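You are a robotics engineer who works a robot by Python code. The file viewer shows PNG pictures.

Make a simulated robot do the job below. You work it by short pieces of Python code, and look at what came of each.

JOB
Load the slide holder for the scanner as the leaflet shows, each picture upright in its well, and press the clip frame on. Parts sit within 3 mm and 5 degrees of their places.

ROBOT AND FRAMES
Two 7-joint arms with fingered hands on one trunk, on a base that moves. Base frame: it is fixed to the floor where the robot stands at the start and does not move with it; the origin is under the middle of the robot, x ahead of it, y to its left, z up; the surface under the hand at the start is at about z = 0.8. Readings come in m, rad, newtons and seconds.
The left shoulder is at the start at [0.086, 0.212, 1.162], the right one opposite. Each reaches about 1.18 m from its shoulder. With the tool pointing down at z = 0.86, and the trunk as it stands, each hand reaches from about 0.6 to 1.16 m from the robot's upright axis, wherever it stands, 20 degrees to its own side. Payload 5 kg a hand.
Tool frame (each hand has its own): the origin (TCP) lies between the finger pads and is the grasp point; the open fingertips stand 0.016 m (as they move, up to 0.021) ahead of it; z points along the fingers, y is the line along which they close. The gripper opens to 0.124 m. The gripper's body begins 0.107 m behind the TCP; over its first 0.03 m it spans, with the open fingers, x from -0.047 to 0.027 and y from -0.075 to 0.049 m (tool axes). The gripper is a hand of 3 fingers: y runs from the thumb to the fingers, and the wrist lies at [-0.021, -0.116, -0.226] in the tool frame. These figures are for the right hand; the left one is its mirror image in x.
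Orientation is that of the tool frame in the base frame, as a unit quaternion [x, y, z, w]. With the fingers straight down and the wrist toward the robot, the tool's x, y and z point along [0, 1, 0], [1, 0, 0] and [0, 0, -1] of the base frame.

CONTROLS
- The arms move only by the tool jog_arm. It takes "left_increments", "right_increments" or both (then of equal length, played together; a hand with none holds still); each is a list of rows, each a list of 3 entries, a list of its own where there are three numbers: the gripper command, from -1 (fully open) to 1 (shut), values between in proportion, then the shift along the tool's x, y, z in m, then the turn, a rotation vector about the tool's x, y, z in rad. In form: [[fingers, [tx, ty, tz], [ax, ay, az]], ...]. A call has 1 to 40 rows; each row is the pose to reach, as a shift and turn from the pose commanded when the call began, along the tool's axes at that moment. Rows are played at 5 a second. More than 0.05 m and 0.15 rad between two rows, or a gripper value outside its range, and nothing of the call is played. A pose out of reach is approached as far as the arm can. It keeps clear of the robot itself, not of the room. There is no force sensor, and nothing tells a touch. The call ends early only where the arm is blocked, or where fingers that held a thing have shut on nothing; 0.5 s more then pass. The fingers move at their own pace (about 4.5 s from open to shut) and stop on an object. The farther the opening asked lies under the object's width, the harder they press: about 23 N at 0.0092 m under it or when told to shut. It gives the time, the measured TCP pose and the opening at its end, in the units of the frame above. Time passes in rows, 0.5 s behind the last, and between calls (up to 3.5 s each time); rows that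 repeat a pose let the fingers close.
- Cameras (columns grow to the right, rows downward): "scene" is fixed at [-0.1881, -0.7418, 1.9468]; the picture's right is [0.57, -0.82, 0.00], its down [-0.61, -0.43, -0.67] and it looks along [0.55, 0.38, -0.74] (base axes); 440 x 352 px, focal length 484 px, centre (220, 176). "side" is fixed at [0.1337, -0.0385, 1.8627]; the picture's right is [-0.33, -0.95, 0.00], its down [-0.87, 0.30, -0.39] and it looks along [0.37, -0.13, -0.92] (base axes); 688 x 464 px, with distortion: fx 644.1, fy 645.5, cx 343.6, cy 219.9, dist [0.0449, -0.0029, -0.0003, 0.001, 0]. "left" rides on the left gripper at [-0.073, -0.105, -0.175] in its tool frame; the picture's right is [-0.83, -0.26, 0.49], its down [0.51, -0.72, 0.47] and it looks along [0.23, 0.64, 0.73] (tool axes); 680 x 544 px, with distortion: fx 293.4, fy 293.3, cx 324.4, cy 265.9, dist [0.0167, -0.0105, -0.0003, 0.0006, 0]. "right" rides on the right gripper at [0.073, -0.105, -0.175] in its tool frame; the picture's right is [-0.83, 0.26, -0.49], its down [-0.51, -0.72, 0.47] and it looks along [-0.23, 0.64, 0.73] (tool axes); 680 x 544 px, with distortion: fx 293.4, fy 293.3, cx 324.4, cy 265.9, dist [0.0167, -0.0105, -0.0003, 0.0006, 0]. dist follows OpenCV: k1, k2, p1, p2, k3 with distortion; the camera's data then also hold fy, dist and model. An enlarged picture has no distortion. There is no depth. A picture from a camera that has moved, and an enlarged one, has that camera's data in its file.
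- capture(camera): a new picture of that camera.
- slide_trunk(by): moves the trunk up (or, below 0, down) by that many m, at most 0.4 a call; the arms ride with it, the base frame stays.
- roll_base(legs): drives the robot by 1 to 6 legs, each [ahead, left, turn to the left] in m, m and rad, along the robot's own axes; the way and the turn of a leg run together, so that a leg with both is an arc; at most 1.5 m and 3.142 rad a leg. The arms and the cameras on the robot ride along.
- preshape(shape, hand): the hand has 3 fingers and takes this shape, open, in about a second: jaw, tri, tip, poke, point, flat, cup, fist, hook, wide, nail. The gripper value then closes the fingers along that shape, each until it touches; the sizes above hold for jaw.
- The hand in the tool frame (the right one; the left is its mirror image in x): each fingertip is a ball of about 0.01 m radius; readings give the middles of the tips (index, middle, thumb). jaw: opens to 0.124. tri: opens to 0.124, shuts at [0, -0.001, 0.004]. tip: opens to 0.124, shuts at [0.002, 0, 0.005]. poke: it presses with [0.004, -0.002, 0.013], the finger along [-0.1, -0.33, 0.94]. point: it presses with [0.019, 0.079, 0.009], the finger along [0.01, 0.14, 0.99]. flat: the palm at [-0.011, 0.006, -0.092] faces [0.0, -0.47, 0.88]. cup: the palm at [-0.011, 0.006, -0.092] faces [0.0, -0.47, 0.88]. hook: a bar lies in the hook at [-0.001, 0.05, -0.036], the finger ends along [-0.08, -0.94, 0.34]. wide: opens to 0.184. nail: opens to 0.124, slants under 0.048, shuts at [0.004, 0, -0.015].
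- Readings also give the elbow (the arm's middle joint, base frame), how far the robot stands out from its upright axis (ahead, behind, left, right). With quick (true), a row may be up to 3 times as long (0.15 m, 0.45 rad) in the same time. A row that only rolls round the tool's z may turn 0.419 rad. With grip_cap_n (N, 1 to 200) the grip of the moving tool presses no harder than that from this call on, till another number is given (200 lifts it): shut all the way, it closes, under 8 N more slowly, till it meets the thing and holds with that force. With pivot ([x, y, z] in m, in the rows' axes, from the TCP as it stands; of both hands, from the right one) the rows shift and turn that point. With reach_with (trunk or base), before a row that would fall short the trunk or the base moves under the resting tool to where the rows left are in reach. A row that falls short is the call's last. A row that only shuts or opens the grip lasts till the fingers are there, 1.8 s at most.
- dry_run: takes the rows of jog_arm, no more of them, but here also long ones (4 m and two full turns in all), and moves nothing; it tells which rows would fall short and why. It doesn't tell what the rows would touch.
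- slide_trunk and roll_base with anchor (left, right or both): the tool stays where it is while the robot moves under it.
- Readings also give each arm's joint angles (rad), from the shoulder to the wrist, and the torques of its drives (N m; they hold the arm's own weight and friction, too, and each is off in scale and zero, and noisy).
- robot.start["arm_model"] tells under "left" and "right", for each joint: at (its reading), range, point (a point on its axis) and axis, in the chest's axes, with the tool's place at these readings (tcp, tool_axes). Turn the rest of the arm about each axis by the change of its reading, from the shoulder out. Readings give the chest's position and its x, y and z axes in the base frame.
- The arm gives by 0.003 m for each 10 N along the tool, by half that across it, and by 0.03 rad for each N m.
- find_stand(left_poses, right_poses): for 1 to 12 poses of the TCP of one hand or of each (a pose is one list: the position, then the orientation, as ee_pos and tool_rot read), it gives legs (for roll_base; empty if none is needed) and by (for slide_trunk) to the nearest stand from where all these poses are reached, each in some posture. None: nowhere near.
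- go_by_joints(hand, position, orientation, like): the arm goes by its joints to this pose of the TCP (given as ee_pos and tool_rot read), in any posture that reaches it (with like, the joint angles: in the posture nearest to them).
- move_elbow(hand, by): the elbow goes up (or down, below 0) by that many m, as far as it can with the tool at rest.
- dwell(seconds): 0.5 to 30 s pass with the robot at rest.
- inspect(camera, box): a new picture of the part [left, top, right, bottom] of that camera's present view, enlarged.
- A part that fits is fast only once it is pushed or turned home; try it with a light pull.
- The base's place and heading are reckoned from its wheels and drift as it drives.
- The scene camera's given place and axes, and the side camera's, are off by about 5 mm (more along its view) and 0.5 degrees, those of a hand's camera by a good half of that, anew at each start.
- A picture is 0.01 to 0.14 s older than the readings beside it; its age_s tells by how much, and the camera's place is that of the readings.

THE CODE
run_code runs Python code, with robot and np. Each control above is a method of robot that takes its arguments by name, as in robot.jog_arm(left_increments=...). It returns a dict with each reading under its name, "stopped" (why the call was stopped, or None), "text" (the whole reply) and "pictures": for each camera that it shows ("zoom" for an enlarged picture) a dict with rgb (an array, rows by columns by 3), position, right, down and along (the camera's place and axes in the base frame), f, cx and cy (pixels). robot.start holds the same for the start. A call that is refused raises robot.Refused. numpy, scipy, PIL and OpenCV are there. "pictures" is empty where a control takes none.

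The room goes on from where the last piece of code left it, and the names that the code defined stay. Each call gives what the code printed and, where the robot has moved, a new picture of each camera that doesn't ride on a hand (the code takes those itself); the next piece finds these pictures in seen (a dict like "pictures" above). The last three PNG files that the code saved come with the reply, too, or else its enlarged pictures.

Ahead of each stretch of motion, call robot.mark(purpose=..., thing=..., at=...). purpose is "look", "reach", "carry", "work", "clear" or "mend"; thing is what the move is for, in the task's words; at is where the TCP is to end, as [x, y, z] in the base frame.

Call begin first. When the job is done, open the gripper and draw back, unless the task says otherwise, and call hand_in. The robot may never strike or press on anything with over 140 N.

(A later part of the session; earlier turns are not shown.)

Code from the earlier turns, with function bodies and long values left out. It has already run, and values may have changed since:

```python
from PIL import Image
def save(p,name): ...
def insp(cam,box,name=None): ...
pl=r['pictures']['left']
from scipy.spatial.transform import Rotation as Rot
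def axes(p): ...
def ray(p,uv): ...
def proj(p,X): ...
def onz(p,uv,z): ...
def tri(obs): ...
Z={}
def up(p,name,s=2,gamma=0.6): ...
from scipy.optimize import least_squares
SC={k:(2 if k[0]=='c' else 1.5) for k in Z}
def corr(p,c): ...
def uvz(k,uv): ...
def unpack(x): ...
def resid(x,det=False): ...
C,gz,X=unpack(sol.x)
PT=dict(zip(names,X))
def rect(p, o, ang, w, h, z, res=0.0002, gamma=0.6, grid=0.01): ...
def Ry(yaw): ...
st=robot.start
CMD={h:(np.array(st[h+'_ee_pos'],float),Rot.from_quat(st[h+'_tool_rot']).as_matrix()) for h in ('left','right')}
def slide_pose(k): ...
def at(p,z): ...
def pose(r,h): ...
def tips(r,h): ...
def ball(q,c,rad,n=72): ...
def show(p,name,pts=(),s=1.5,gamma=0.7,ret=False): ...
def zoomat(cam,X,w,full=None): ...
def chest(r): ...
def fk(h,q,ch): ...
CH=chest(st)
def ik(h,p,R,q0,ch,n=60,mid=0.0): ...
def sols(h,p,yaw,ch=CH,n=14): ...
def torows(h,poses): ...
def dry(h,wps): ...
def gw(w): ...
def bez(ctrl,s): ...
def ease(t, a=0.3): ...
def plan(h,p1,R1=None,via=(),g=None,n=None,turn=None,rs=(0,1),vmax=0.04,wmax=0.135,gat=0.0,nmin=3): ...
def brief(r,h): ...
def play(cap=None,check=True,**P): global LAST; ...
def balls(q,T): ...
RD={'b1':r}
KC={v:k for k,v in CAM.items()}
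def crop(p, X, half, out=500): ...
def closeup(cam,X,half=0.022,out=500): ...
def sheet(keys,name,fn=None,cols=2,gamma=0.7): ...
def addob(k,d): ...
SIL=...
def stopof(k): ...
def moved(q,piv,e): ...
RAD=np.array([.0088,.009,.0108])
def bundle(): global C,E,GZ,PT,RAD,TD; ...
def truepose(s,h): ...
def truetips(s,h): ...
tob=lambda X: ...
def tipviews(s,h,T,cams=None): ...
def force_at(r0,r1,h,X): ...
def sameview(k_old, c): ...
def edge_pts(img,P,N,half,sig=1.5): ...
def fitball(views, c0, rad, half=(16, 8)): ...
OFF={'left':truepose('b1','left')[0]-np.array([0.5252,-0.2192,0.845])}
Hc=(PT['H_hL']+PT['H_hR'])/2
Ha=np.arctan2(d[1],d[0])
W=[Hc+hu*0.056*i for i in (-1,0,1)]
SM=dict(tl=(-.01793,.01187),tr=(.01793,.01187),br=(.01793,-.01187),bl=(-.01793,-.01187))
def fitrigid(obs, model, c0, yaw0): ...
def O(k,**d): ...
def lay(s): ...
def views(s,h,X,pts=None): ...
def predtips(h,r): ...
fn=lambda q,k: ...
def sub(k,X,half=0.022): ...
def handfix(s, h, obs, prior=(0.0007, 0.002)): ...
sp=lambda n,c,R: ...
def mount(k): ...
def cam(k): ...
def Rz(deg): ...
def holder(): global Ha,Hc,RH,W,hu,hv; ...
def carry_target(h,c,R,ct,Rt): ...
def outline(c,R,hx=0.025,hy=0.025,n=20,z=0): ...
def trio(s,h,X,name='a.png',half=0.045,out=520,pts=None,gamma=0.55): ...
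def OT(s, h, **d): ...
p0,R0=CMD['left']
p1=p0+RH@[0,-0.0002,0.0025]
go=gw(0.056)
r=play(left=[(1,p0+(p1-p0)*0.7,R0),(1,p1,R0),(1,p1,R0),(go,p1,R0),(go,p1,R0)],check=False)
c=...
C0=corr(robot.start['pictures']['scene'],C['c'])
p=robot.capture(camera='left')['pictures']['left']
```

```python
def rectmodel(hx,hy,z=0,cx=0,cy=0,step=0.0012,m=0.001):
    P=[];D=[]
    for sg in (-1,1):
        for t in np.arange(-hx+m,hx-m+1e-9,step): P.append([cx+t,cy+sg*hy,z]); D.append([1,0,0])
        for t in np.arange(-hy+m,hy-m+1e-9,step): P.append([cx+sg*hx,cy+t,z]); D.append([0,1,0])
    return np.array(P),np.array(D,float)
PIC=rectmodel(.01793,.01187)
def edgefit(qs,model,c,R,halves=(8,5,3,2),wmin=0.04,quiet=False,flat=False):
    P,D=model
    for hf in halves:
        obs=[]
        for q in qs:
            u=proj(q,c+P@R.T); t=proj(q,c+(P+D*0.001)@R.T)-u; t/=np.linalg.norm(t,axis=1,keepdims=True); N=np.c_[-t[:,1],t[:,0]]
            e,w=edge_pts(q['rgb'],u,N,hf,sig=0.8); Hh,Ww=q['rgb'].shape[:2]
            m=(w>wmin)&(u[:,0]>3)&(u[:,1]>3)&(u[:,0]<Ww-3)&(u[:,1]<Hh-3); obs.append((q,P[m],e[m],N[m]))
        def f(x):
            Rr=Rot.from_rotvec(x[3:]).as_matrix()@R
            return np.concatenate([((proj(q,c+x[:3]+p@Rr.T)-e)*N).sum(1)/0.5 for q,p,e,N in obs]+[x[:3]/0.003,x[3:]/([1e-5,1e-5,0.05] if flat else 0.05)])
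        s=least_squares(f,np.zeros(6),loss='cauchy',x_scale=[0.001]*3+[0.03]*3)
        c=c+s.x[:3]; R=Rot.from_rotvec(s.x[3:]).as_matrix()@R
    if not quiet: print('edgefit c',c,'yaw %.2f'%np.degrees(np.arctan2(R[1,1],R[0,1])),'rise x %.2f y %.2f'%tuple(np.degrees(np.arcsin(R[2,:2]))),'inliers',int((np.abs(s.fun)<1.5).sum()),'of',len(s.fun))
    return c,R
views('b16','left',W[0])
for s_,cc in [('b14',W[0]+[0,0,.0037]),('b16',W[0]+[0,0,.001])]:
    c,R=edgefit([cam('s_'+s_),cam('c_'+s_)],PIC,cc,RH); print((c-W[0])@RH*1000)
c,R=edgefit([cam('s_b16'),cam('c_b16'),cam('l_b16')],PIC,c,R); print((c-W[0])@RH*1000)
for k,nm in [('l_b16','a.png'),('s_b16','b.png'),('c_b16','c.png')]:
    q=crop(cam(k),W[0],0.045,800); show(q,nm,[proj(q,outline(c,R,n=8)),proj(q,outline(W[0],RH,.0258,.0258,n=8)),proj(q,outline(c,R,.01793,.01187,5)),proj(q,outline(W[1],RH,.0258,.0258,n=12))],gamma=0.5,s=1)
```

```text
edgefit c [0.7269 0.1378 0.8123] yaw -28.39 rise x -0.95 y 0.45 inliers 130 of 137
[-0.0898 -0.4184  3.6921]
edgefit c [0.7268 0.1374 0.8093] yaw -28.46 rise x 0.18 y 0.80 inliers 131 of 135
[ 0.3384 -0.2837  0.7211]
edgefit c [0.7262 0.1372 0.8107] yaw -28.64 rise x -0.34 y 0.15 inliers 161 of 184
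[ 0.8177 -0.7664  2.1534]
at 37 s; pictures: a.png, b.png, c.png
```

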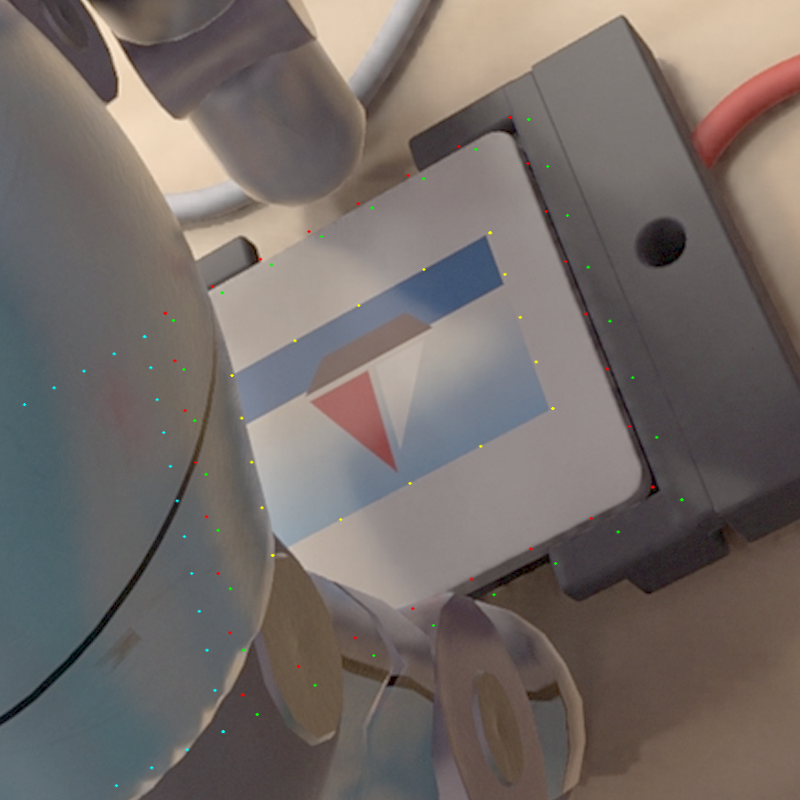

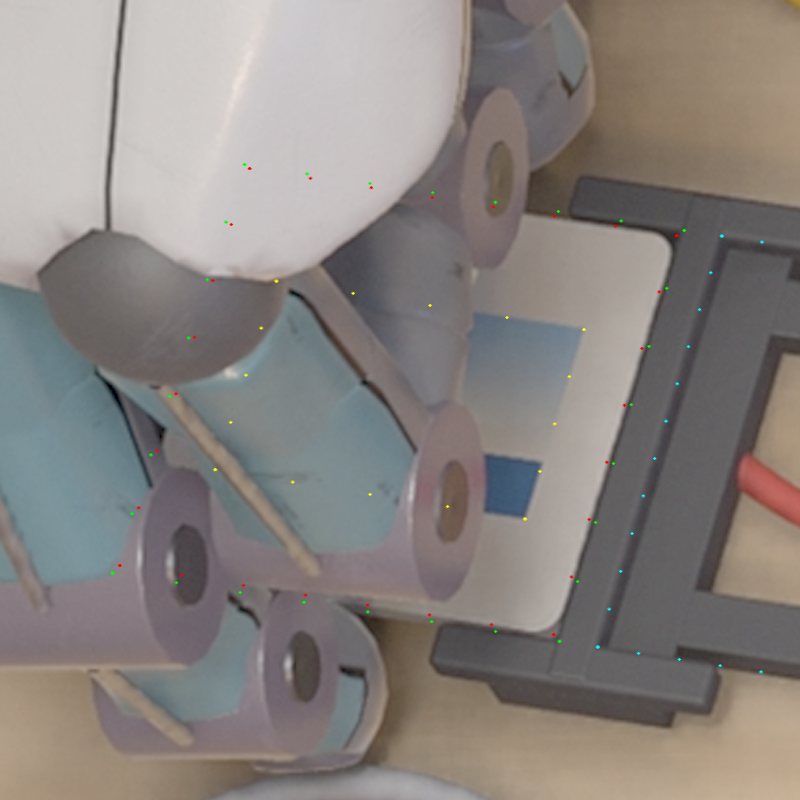

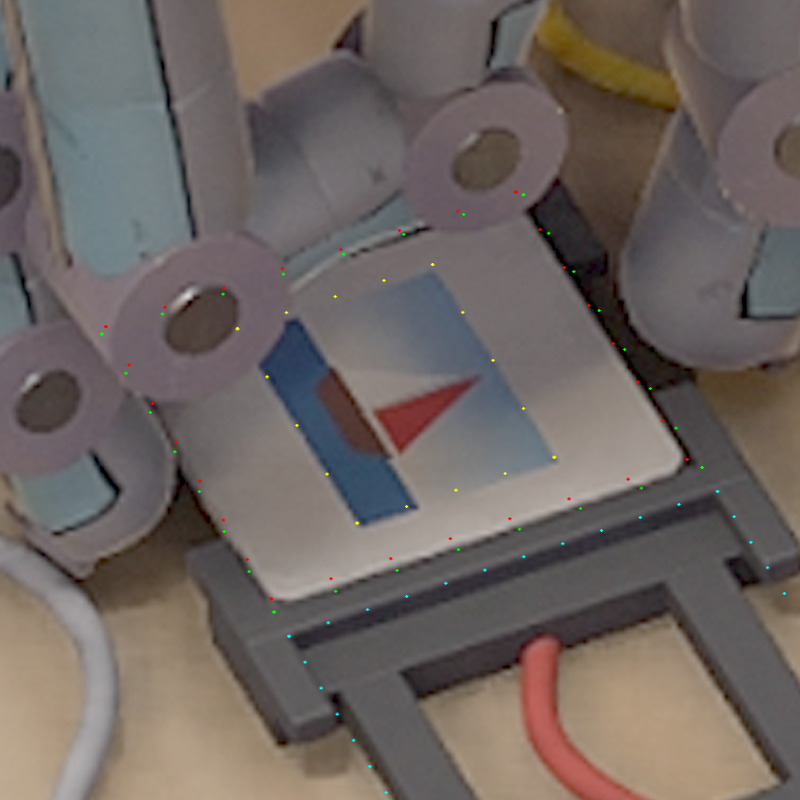

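```python
pts=lambda q:[proj(q,[PT['H_NL'],PT['H_hL'],PT['H_FL']]),proj(q,outline(W[0],RH,.0258,.0258,n=8))]
q1=crop(cam('l_b16'),W[0],0.05,500); q2=crop(cam('l_b16_t'),W[0],0.05,500)
Image.fromarray(np.hstack([show(q,None,pts(q),s=1,gamma=0.5,ret=True) for q in (q1,q2)])).save('a.png')
print({k:v for k,v in Z['l_b16'].items() if k!='rgb'},{k:v for k,v in Z['l_b16_t'].items() if k!='rgb'})
```

```text
{'position': array([0.8597, 0.1431, 0.9884]), 'right': array([ 0.6067,  0.6251, -0.4912]), 'down': array([ 0.3746, -0.7697, -0.5169]), 'along': array([-0.7011,  0.1296, -0.7012]), 'f': 1051.9, 'cx': 330.8, 'cy': 50.4, 'age_s': 0.136} {'position': array([0.8597, 0.1431, 0.9884]), 'right': array([ 0.6067,  0.6251, -0.4912]), 'down': array([ 0.3746, -0.7697, -0.5169]), 'along': array([-0.7011,  0.1296, -0.7012]), 'f': np.float64(1216.7223991843025), 'cx': np.float64(234.89098395745992), 'cy': np.float64(-5.273638400426652), 'age_s': 0.136}
at 37 s; pictures: a.png
```

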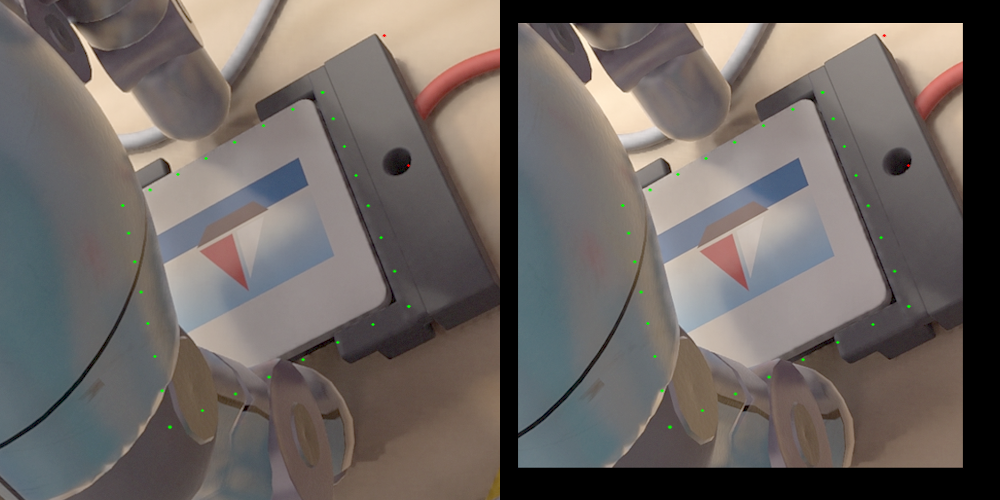

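```python
_hf=handfix
def handfix(s,h,obs,prior=(0.0007,0.002)):
    for k,_,_ in obs: mount(k)
    _hf(s,h,obs,prior)
Z['sK']=insp('side',[500,200,688,340]); SC['sK']=1.5; show(Z['sK'],'a.png',gamma=0.5)
Z['cK']=insp('scene',[290,232,440,352]); SC['cK']=2; show(Z['cK'],'b.png',s=2,gamma=0.5)
Z['rK']=robot.capture(camera='right')['pictures']['right']; SC['rK']=1.5; show(Z['rK'],'c.png',gamma=0.5)
```

```text
at 37 s; pictures: a.png, b.png, c.png
```

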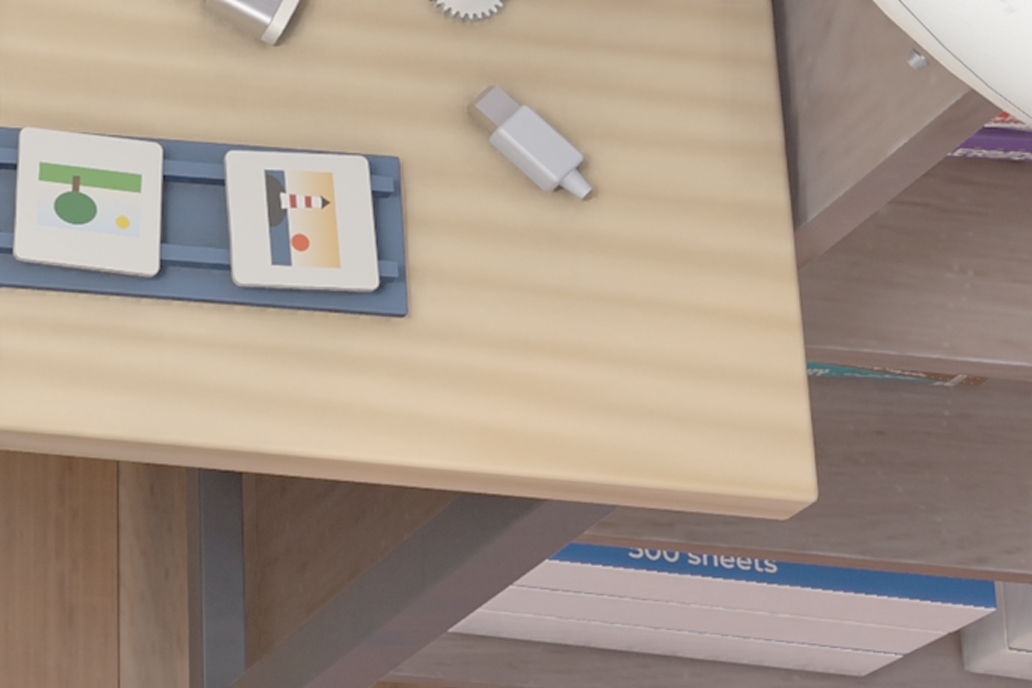

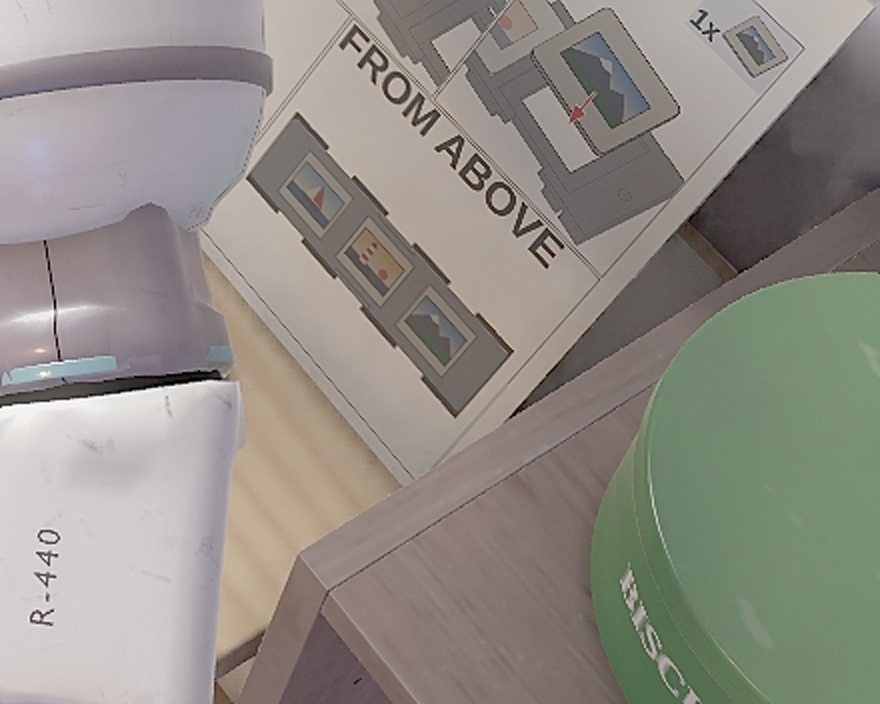

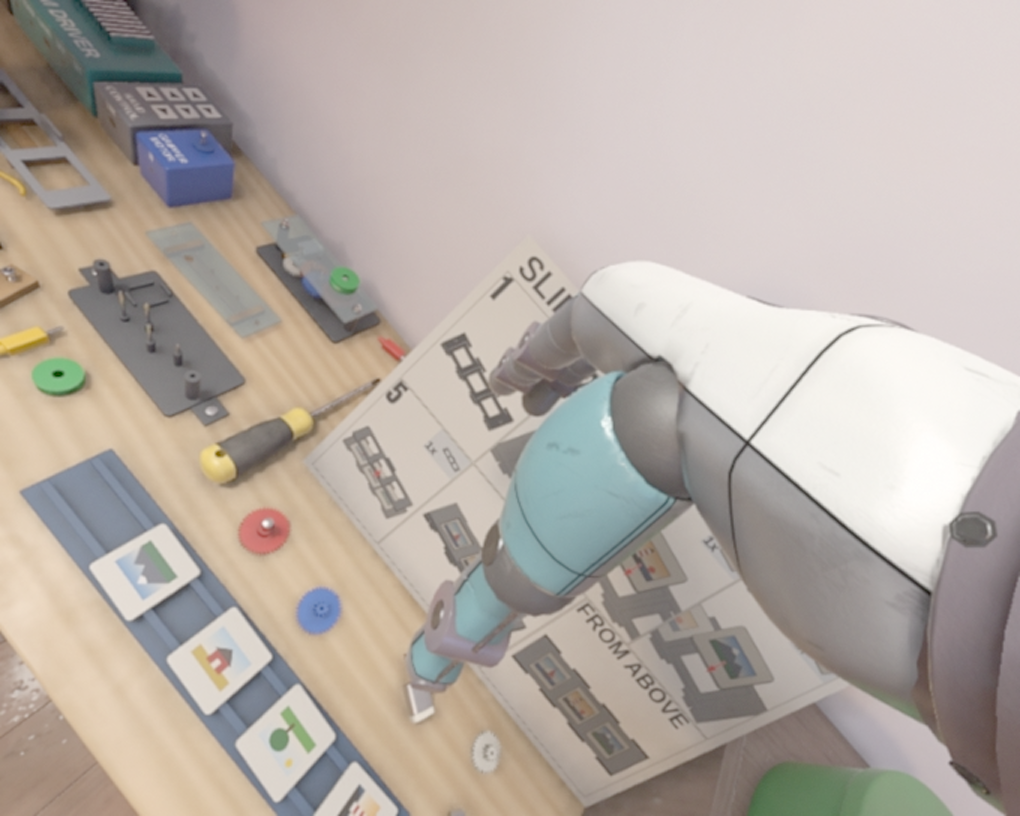

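```python
qs,qc=cam('sK'),cam('cK')
d1,d2=ray(qs,[uvz('sK',(970,90)),uvz('sK',(795,228))]); n_=np.cross(d1,d2); n_/=np.linalg.norm(n_); print(n_)
d=ray(qc,uvz('cK',(301,553)))[0]; K0=qc['position']+d*((qs['position']-qc['position'])@n_)/(d@n_); print('cabinet corner',K0)
print(onz(qc,[uvz('cK',u) for u in [(878,187),(420,703),(592,570)]],K0[2]))
du=np.array([-0.405,-0.914,0]); dv=np.array([0.914,-0.405,0])
def cabdist(X):
    X=np.atleast_2d(X)-K0; return np.linalg.norm(np.c_[np.minimum(X@du,0),np.minimum(X@dv,0),np.maximum(X[:,2],0)],axis=1)
L,yl=slide_pose('l')[:2]; M,ym=slide_pose('m')[:2]
q,e,P=ik('right',at(L,0.82),Ry(np.radians(68.3)),st['right_joint angles'],CH,mid=0.3); print(q,P[3:])
seg=np.array([P[3]+(P[5]-P[3])*t for t in np.linspace(0,1,9)]); print(cabdist(seg),cabdist(P[6]))
# sizes of the arm, from the present pose
_,_,P0,_=fk('right',st['right_joint angles'],CH)
seg0=np.array([P0[3]+(P0[5]-P0[3])*t for t in np.linspace(0,1,9)]); print(cabdist(seg0))
for c_,nm in (('side','a.png'),('scene','b.png')):
    p=robot.capture(camera=c_)['pictures'][c_]; qq=corr(p,C[KC[c_]])
    show(p,nm,[ball(qq,P0[5],0.06),ball(qq,seg0[4],0.08),ball(qq,P0[3],0.08),proj(qq,seg0)],s=1.5 if c_=='side' else 2)
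```

```text
[0.9556 0.2944 0.0088]
cabinet corner [ 0.3483 -0.6864  0.9205]
[[ 0.6311 -0.8135  0.9205]
 [ 0.3202 -0.7471  0.9205]
 [ 0.4044 -0.7793  0.9205]]
[ 0.0026  0.8864  0.7653  2.1238  1.6933 -1.6151 -1.0371] [[-0.0436 -0.5978  0.9099]
 [ 0.0958 -0.6249  0.9431]
 [ 0.3779 -0.6147  1.0456]
 [ 0.3901 -0.5839  1.0016]]
[0.394  0.345  0.2969 0.2502 0.2061 0.1675 0.1407 0.1329 0.1472] [0.1372]
[0.2889 0.2876 0.2901 0.2985 0.3163 0.3423 0.3746 0.412  0.453 ]
at 37 s; pictures: a.png, b.png
```

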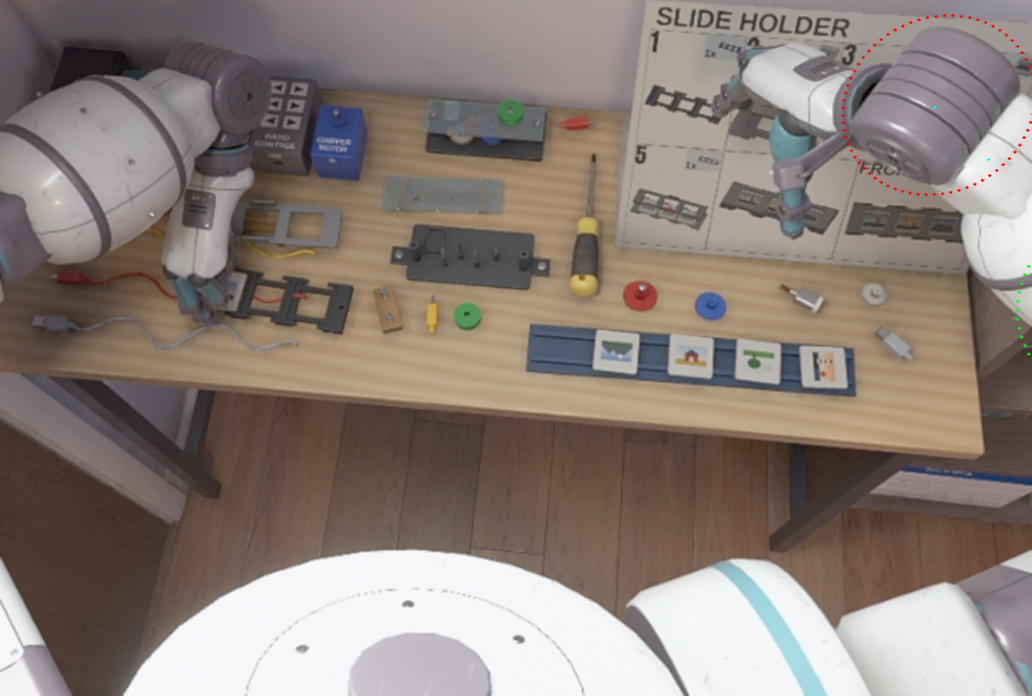

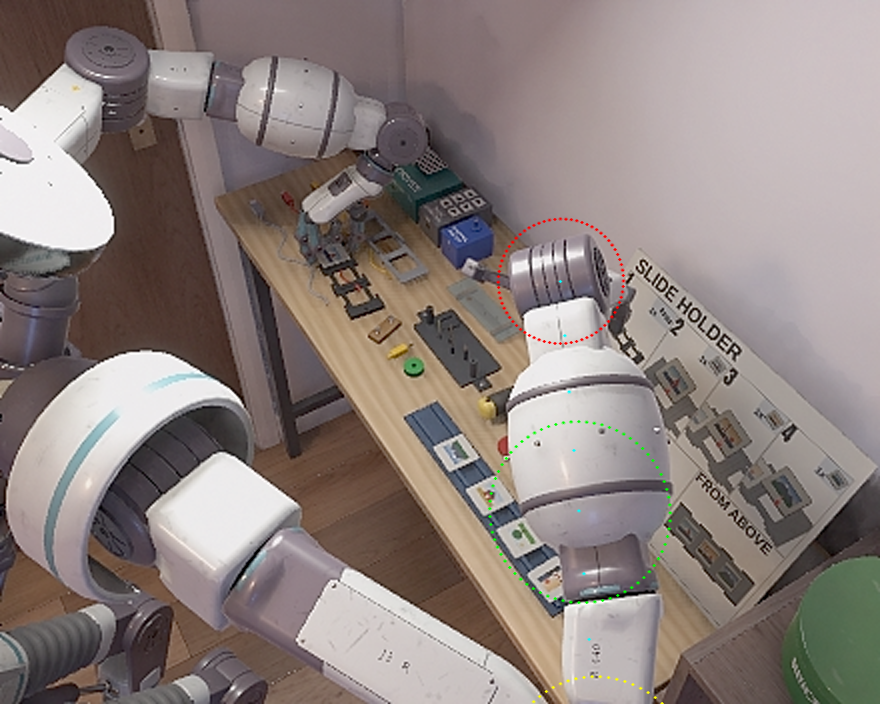

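```python
p0,R0=CMD['left']; pw=np.array([0.67,0.19,1.04])
robot.mark(purpose='clear',thing='boat slide',at=pw.tolist())
ps=plan('left',pw,Ry(np.radians(-200)),via=[p0+[0,0,0.08],p0+[0,0,0.16]],rs=(0.25,1),vmax=0.03); print(len(ps),[o[1] for o in ps[:3]])
play(left=ps)
Rl=Rz(yl-90)
p1=L+Rl@[0,0.002,0.0217]; R1=Ry(np.radians(yl+180))@Rot.from_rotvec([-0.036,0,0]).as_matrix()
robot.mark(purpose='reach',thing='lighthouse slide',at=[float(p1[0]),float(p1[1]),0.82])
robot.preshape(shape='tip',hand='right')
ps=plan('right',p1,R1,via=[p1+[0,0,0.10]],g=gw(0.056),rs=(0,0.92)); print(len(ps))
r=play(right=ps); RD['g1']=r; OFF['right']=np.zeros(3)
T9=predtips('right',r)
views('g1','right',L+[0,0,0.008],lambda q:[ball(q,T9[0],RAD[0],24),ball(q,T9[2],RAD[2],24),proj(q,list(PT.values()))])
```

```text
12 [array([0.7274, 0.1352, 0.82  ]), array([0.7274, 0.1352, 0.8308]), array([0.7272, 0.1353, 0.8532])]
left t 39.5 stopped None pos [0.6699, 0.1896, 1.0389] cmd [0.67 0.19 1.04] w 0.0564 tips [[0.0001, 0.0384, 0.0045], [0.0128, -0.0034, -0.0573], [-0.0003, -0.0378, 0.0025]]
   rot err [ 0.0023 -0.0033  0.0009] q [2.564, 0.59, -1.984, 1.583, 2.267, -1.963, -2.555] tau [37.21, -4.94, 14.19, -3.92, 0.63, -1.1, 0.01] elbow [0.4683, 0.449, 1.3233] chest [0.0679, 0.0003, 1.1729]
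14
right t 43.6 stopped None pos [0.4016, -0.5014, 0.8355] cmd [ 0.4001 -0.501   0.8358] w 0.0549 tips [[0.0001, 0.0372, 0.0051], [-0.0131, -0.0047, -0.0566], [0.0, -0.0389, 0.0042]]
   rot err [-0.0019 -0.0029 -0.0007] q [0.098, 0.827, 0.785, 2.117, 1.7, -1.717, -1.025] tau [2.97, 29.05, 12.5, 8.46, 1.22, 0.71, 0.35] elbow [-0.0275, -0.5809, 0.8752] chest [0.068, 0.0003, 1.1726]
at 44 s; pictures: scene, side, a.png, b.png, c.png
```

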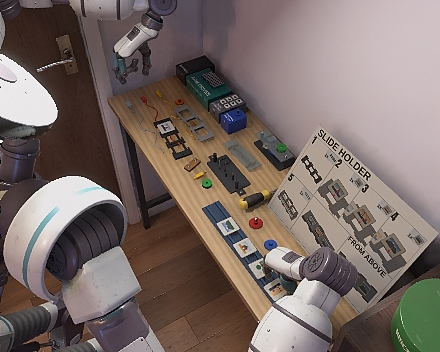

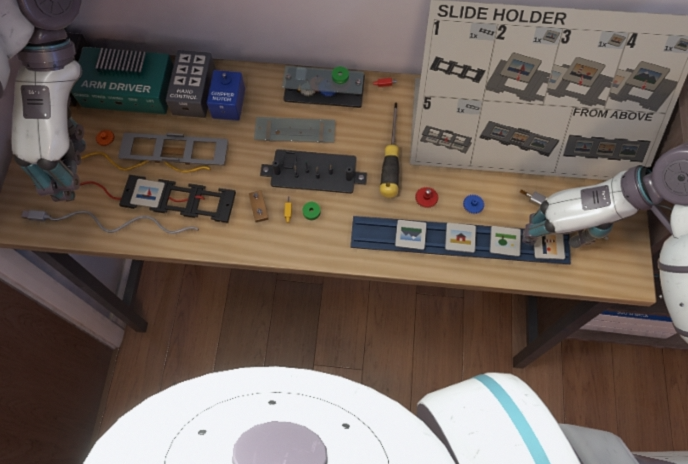

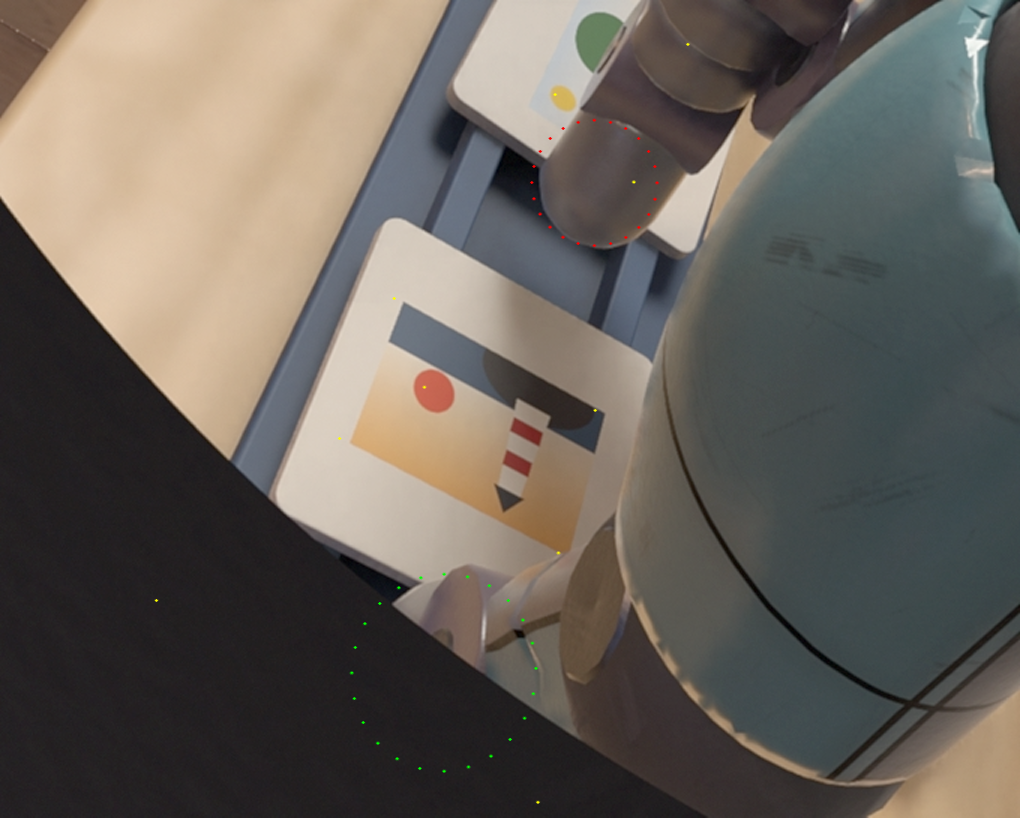

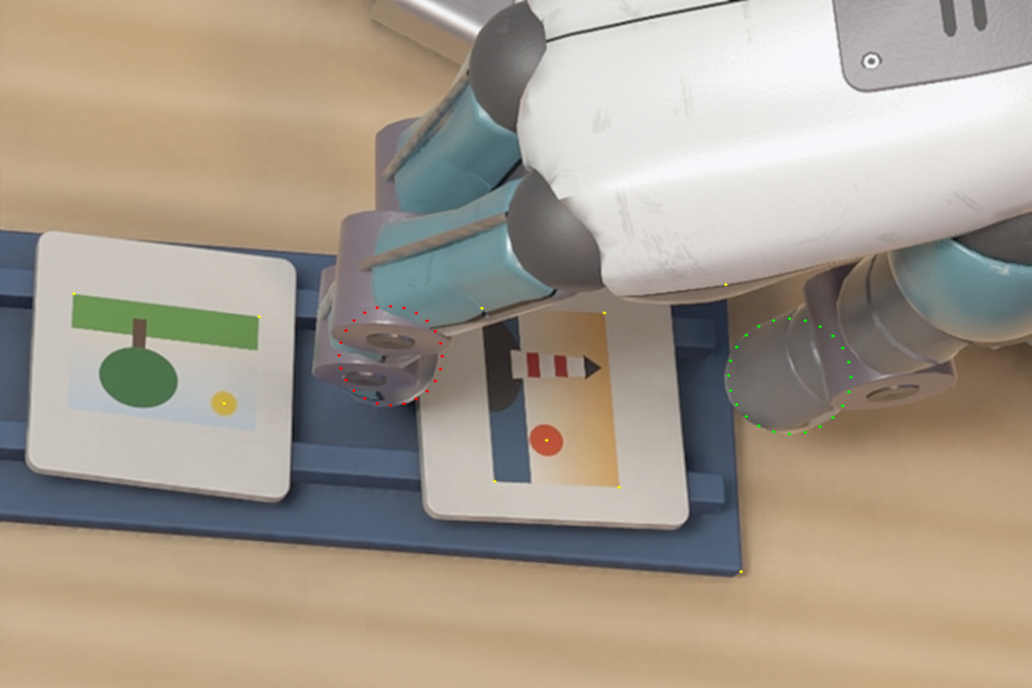

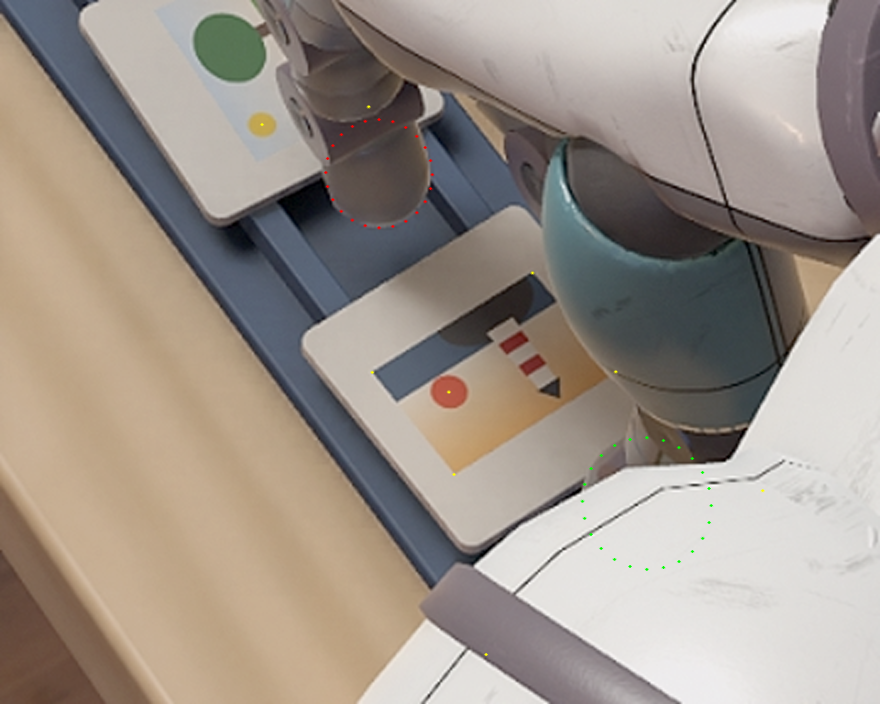

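```python
addob('r_g1',dict(S_l_br=(403,302),S_l_bl=(605,413),S_l_tr=(349,442),S_l_sun=(434,391),S_t_sun=(563,98)))
ks=tipviews('g1','right',T9); sheet(ks[:3]+[ks[4]],'a.png',gamma=0.6)
p=insp('side',[410,0,688,190]); show(p,'b.png')
for c_,w in (('side',125),('scene',70)): k=KC[c_]+'_g1_H'; Z[k]=zoomat(c_,Hc,w); SC[k]=1.5
cb,Rb_=edgefit([cam('s_g1_H'),cam('c_g1_H')],PIC,W[0]+[0,0,.0007],RH); print((cb-W[0])@RH*1000)
Image.fromarray(np.vstack([rect(cam(k),Hc,Ha,0.21,0.075,GZ['H']) for k in ('s_g1_H','c_g1_H')])).save('c.png')
```

```text
edgefit c [0.7271 0.1375 0.8092] yaw -28.40 rise x -0.12 y 0.67 inliers 190 of 190
[ 0.1042 -0.167   0.5961]
at 44 s; pictures: a.png, b.png, c.png
```

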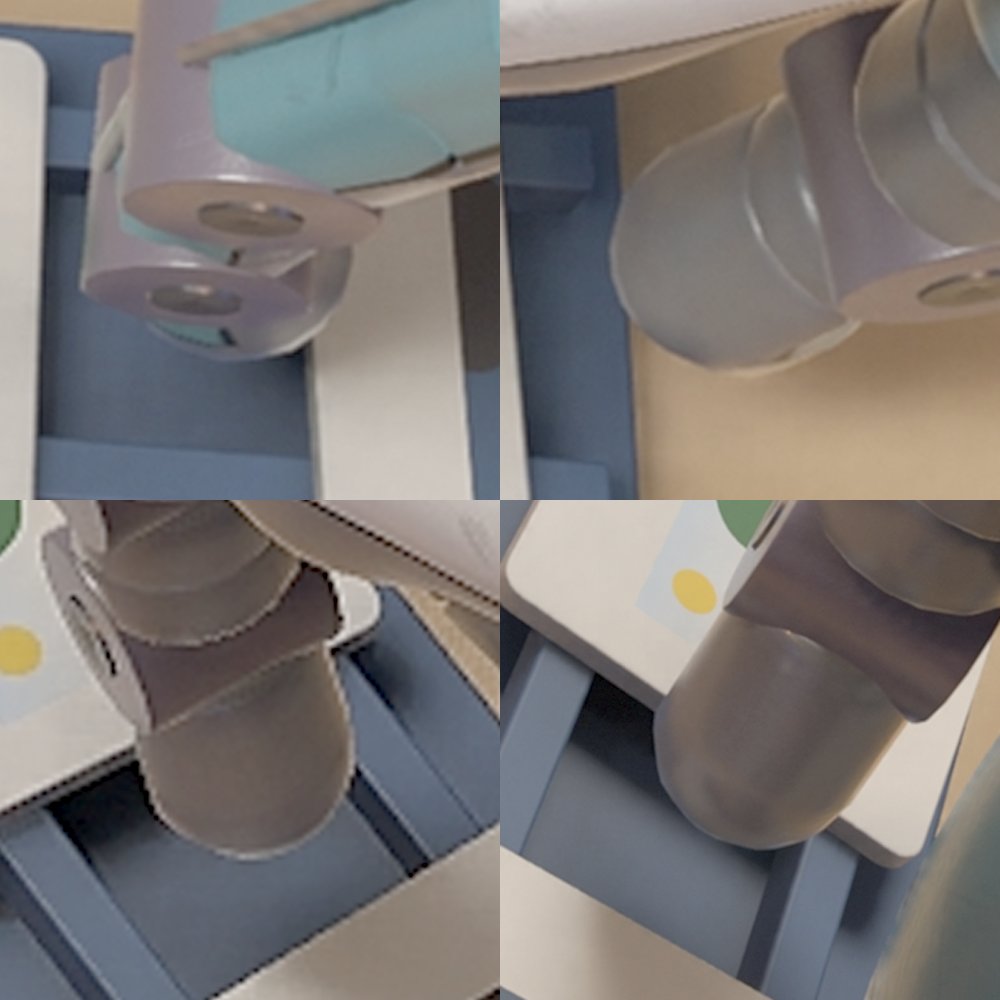

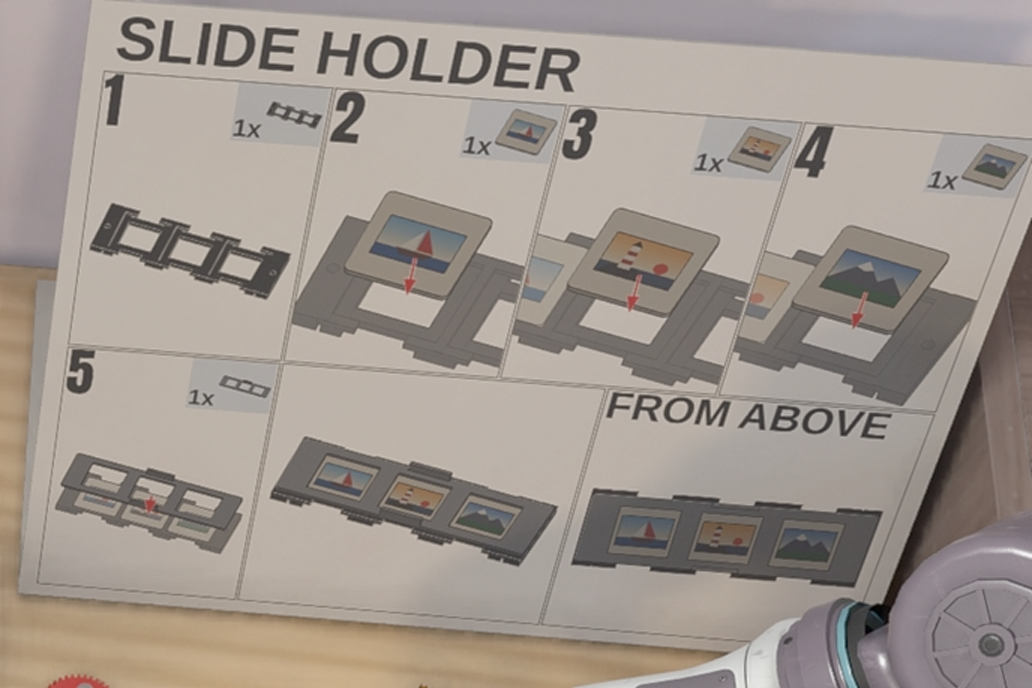

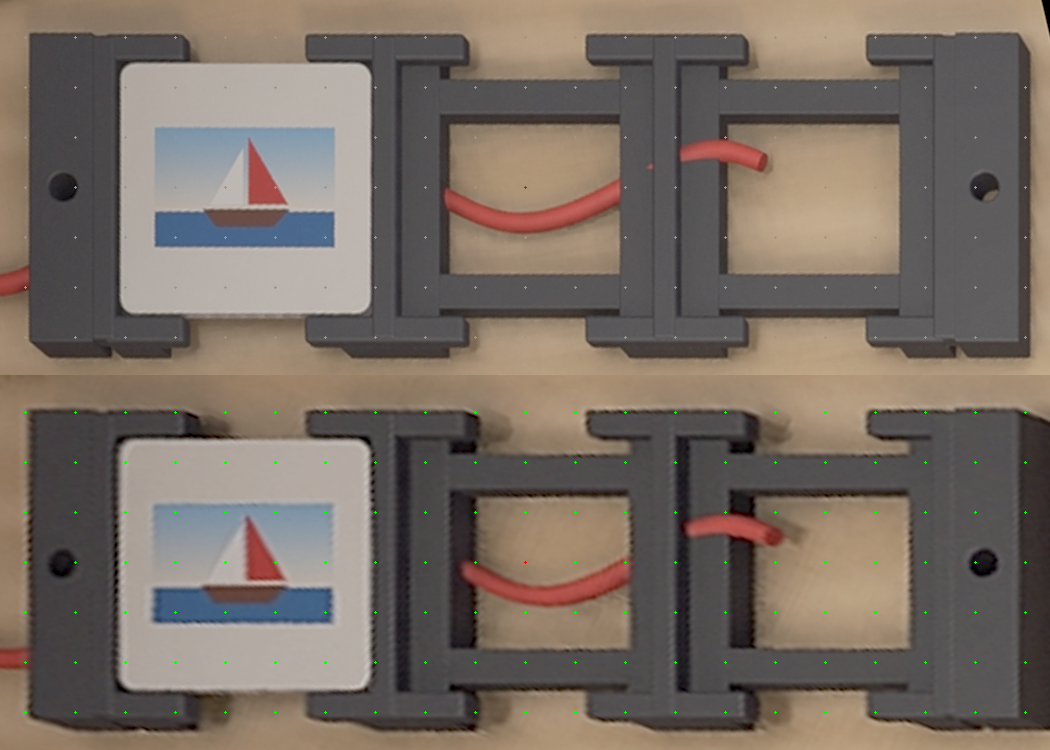

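```python
SIL+=[('s_g1_0','g1','right',0,[(352,255),(343,297),(318,335),(283,355),(243,360),(200,352)]),
('s_g1_2','g1','right',2,[(660,151),(625,192),(610,245),(622,302),(655,345),(700,370),(745,376),(790,365)]),
('c_g1_0','g1','right',0,[(355,745),(344,795),(315,835),(280,855),(245,859),(200,847),(165,818),(146,778)]),
('r_g1_0','g1','right',0,[(656,712),(656,755),(675,800),(712,836),(755,849),(795,843)])]
addob('l_b13',dict(H_NL=(726,127),H_hL=(760,307))); addob('l_b14',dict(H_NL=(709,94),H_hL=(741.5,281)))
for k in Z: mount(k)
bundle(); holder()
L,yl=slide_pose('l')[:2]; M,ym=slide_pose('m')[:2]; Rl=Rz(yl-90)
print((truetips('g1','right')-L)@Rl*1000)
OFF['right']=truepose('g1','right')[0]-CMD['right'][0]; print(OFF, Rot.from_matrix(truepose('g1','right')[1]@CMD['right'][1].T).as_rotvec())
Image.fromarray(rect(cam('sR2'),L,np.radians(yl-90),0.07,0.12,GZ['S'],res=0.000125,gamma=0.8,grid=0.005)).save('a.png')
```

```text
C {'s': array([-0.0011, -0.0051,  0.0043,  0.0011, -0.004 , -0.0005]), 'c': array([ 0.0023,  0.0014,  0.0021,  0.    , -0.0074,  0.0042]), 'l': array([-0.0004,  0.0014,  0.0015,  0.0005,  0.0017, -0.0007]), 'r': array([ 0.0012,  0.0008,  0.0014, -0.0001, -0.0002,  0.0005])} 
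E {('b1', 'left'): array([ 0.0002, -0.0012,  0.0006, -0.0002,  0.0006, -0.0019]), ('b13', 'left'): array([-0.0001, -0.0001,  0.0002,  0.0002,  0.0002,  0.0001]), ('b14', 'left'): array([ 0.0005,  0.0001, -0.0003, -0.0001,  0.    , -0.0001]), ('g1', 'right'): array([-0.0007,  0.0004, -0.0002,  0.0001,  0.0002,  0.0004]), ('st', 'left'): array([-0.0003,  0.0003,  0.    ,  0.0001, -0.0005,  0.0019]), ('st', 'right'): array([ 0.0002,  0.0002, -0.0002, -0.    ,  0.0005,  0.0003])} 
F {('b1', 'left', 0): array([-0.0001, -0.0001,  0.0003]), ('b1', 'left', 2): array([ 0.0002,  0.    , -0.0002]), ('g1', 'right', 0): array([-0.0001,  0.0002,  0.0001]), ('g1', 'right', 2): array([0.0001, 0.0001, 0.    ]), ('st', 'left', 0): array([0.0001, 0.0001, 0.0002]), ('st', 'left', 2): array([-0.0001, -0.0001, -0.0001]), ('st', 'right', 0): array([ 0.    ,  0.    , -0.0002]), ('st', 'right', 1): array([-0.0001,  0.0002, -0.0001])} 
rad [0.0094 0.0097 0.011 ] 
 {'H': 0.8089, 'F': 0.8108, 'W': 0.8085, 'S': 0.8144, 'R': 0.8026, 'A': 0.81, 'P': 0.8398} 
out [(('R_NL', 'l_b1'), array([-2.7322, -0.47  ])), (('H_FR', 'sH'), array([-2.7909,  0.0824]))]
[[  0.0654 -35.8849  17.2607]
 [-13.048    8.3024  77.3399]
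 [ -0.1842  40.1899  15.3295]]
{'left': array([ 0.0007,  0.0011, -0.0003]), 'right': array([ 0.0009, -0.    , -0.0005])} [-0.0018 -0.0027 -0.0004]
at 44 s; pictures: a.png
```

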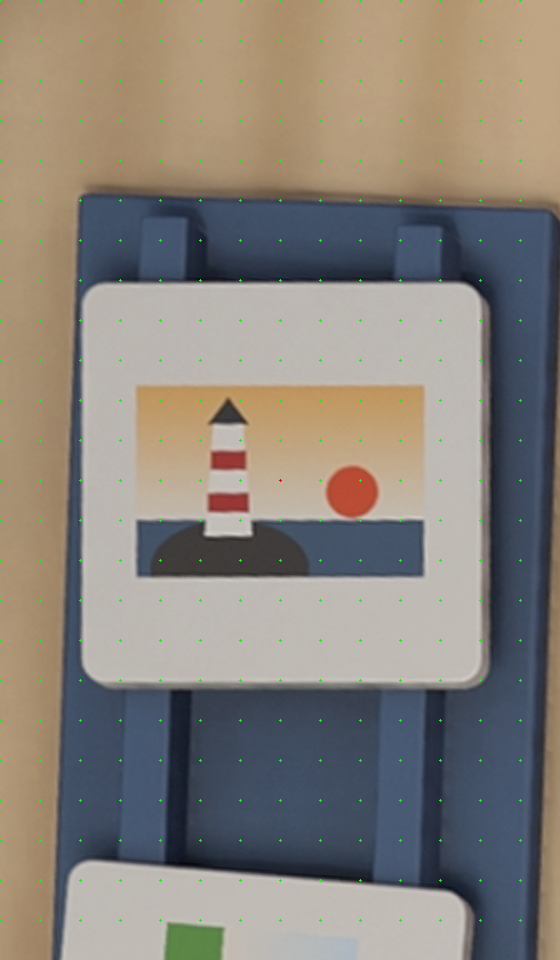

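```python
p0,R0=CMD['right']; p1=p0+Rl@[0,0,-0.0155]
r=play(right=plan('right',p1,R0,n=5),check=False); RD['g2']=r
T9=truetips('g1','right')+p1-p0; ks=tipviews('g2','right',T9)
c0,e=fitball([(cam('s_g2_0'),0,120),(cam('c_g2_0'),0,170)],T9[0],RAD[0]); print('index',(c0-L)@Rl*1000,e,(c0-T9[0])*1000)
c2=T9[2]+c0-T9[0]
print(force_at(RD['g1'],r,'right',c0)); sheet(ks[:3]+[ks[4]],'a.png',fn,gamma=0.6)
```

```text
right t 44.9 stopped None pos [0.4004, -0.5019, 0.8197] cmd [ 0.4001 -0.501   0.8203] w 0.055 tips [[0.0001, 0.0372, 0.0051], [-0.0131, -0.0047, -0.0566], [0.0, -0.0389, 0.0042]]
   rot err [-0.0019 -0.0029 -0.0007] q [0.091, 0.812, 0.768, 2.108, 1.677, -1.703, -1.049] tau [3.23, 29.22, 11.95, 9.27, 1.08, 0.52, 0.32] elbow [-0.03, -0.5755, 0.873] chest [0.0678, 0.0003, 1.1726]
index [  0.3664 -35.6176   1.6773] 0.0712617731175643 [-0.3784 -0.1375 -0.0834]
(array([0.4589, 0.1193, 0.7758]), array([-1.3487, -0.7609,  0.7402, -2.4065,  0.4563,  0.2293,  0.6983]))
at 45 s; pictures: scene, side, a.png
```

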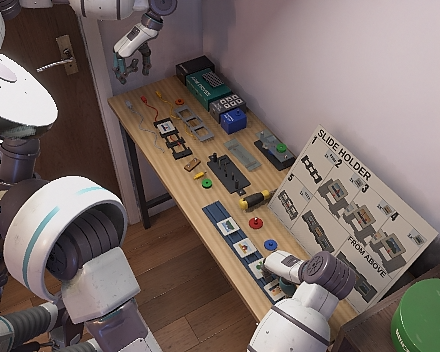

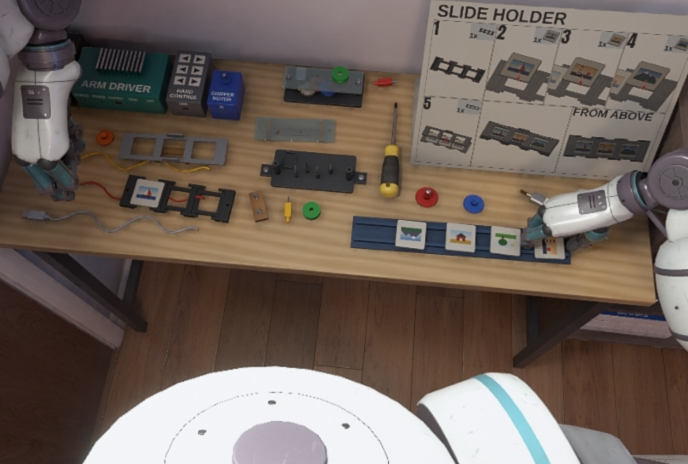

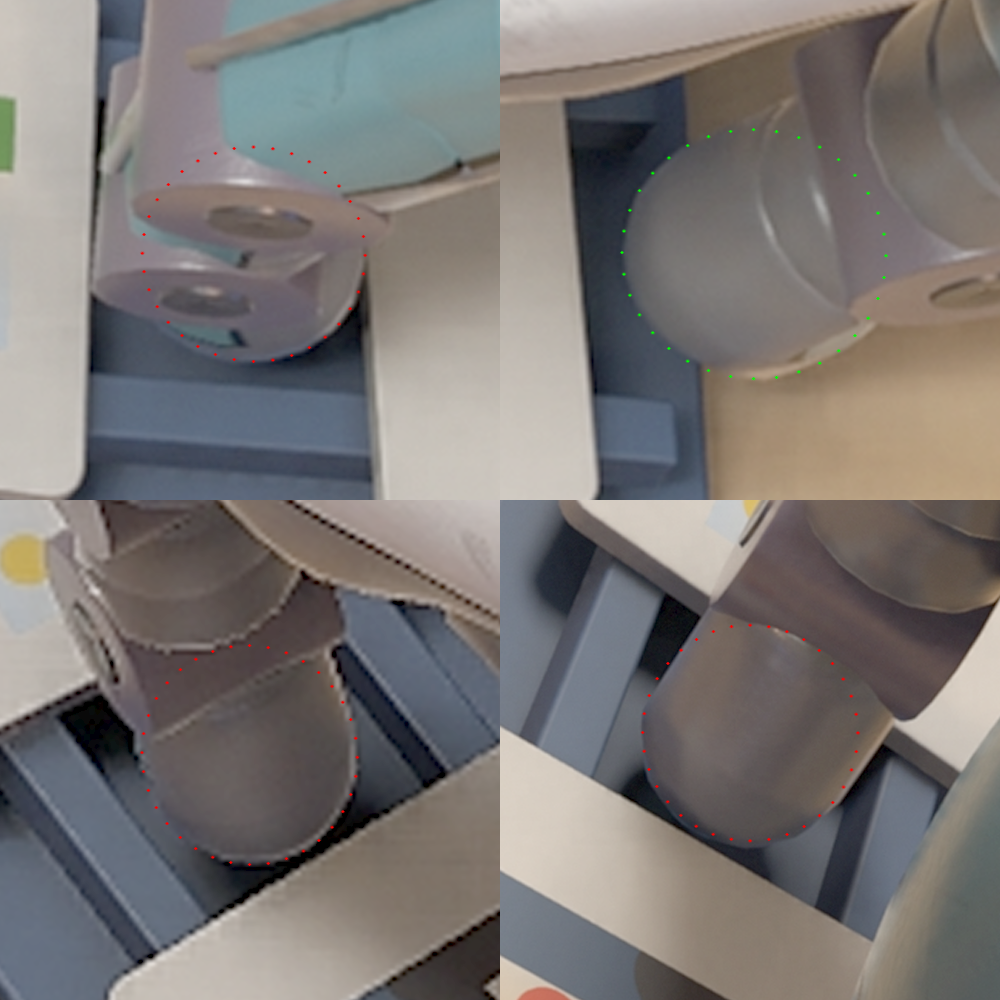

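```python
p0,R0=CMD['right']; p1=p0+Rl@[-0.0002,-0.0005,0.0002]
r=play(right=[(1,p1,R0)]*4,cap=4,check=False); RD['g3']=r
assert 0.045<r['right_width']<0.051
robot.mark(purpose='carry',thing='lighthouse slide',at=[float(W[1][0]),float(W[1][1]),0.818])
r=play(right=[(1,p1+[0,0,z],R0) for z in (0.002,0.006,0.009)],check=False); RD['g4']=r
views('g4','right',L+[0,0,0.008])
```

```text
right t 46.5 stopped None pos [0.4012, -0.5017, 0.8209] cmd [ 0.4005 -0.5006  0.8205] w 0.0482 tips [[0.0002, 0.033, 0.0048], [-0.0134, -0.0041, -0.0654], [-0.0005, -0.0334, 0.0031]]
   rot err [-0.0019 -0.0029  0.0012] q [0.093, 0.813, 0.766, 2.108, 1.677, -1.703, -1.047] tau [3.62, 29.35, 12.17, 9.02, 1.46, 0.74, 0.31] elbow [-0.03, -0.5755, 0.873] chest [0.0679, 0.0003, 1.1726]
right t 47.4 stopped None pos [0.4019, -0.501, 0.8314] cmd [ 0.4005 -0.5006  0.8295] w 0.0478 tips [[0.0002, 0.033, 0.0048], [-0.0134, -0.0041, -0.0654], [-0.0004, -0.0336, 0.0036]]
   rot err [-0.0023 -0.0049  0.0012] q [0.096, 0.822, 0.778, 2.114, 1.691, -1.71, -1.033] tau [4.19, 29.16, 11.72, 8.72, 1.31, 0.62, 0.32] elbow [-0.0306, -0.5802, 0.8782] chest [0.0679, 0.0003, 1.1726]
at 47 s; pictures: scene, side, a.png, b.png, c.png
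```

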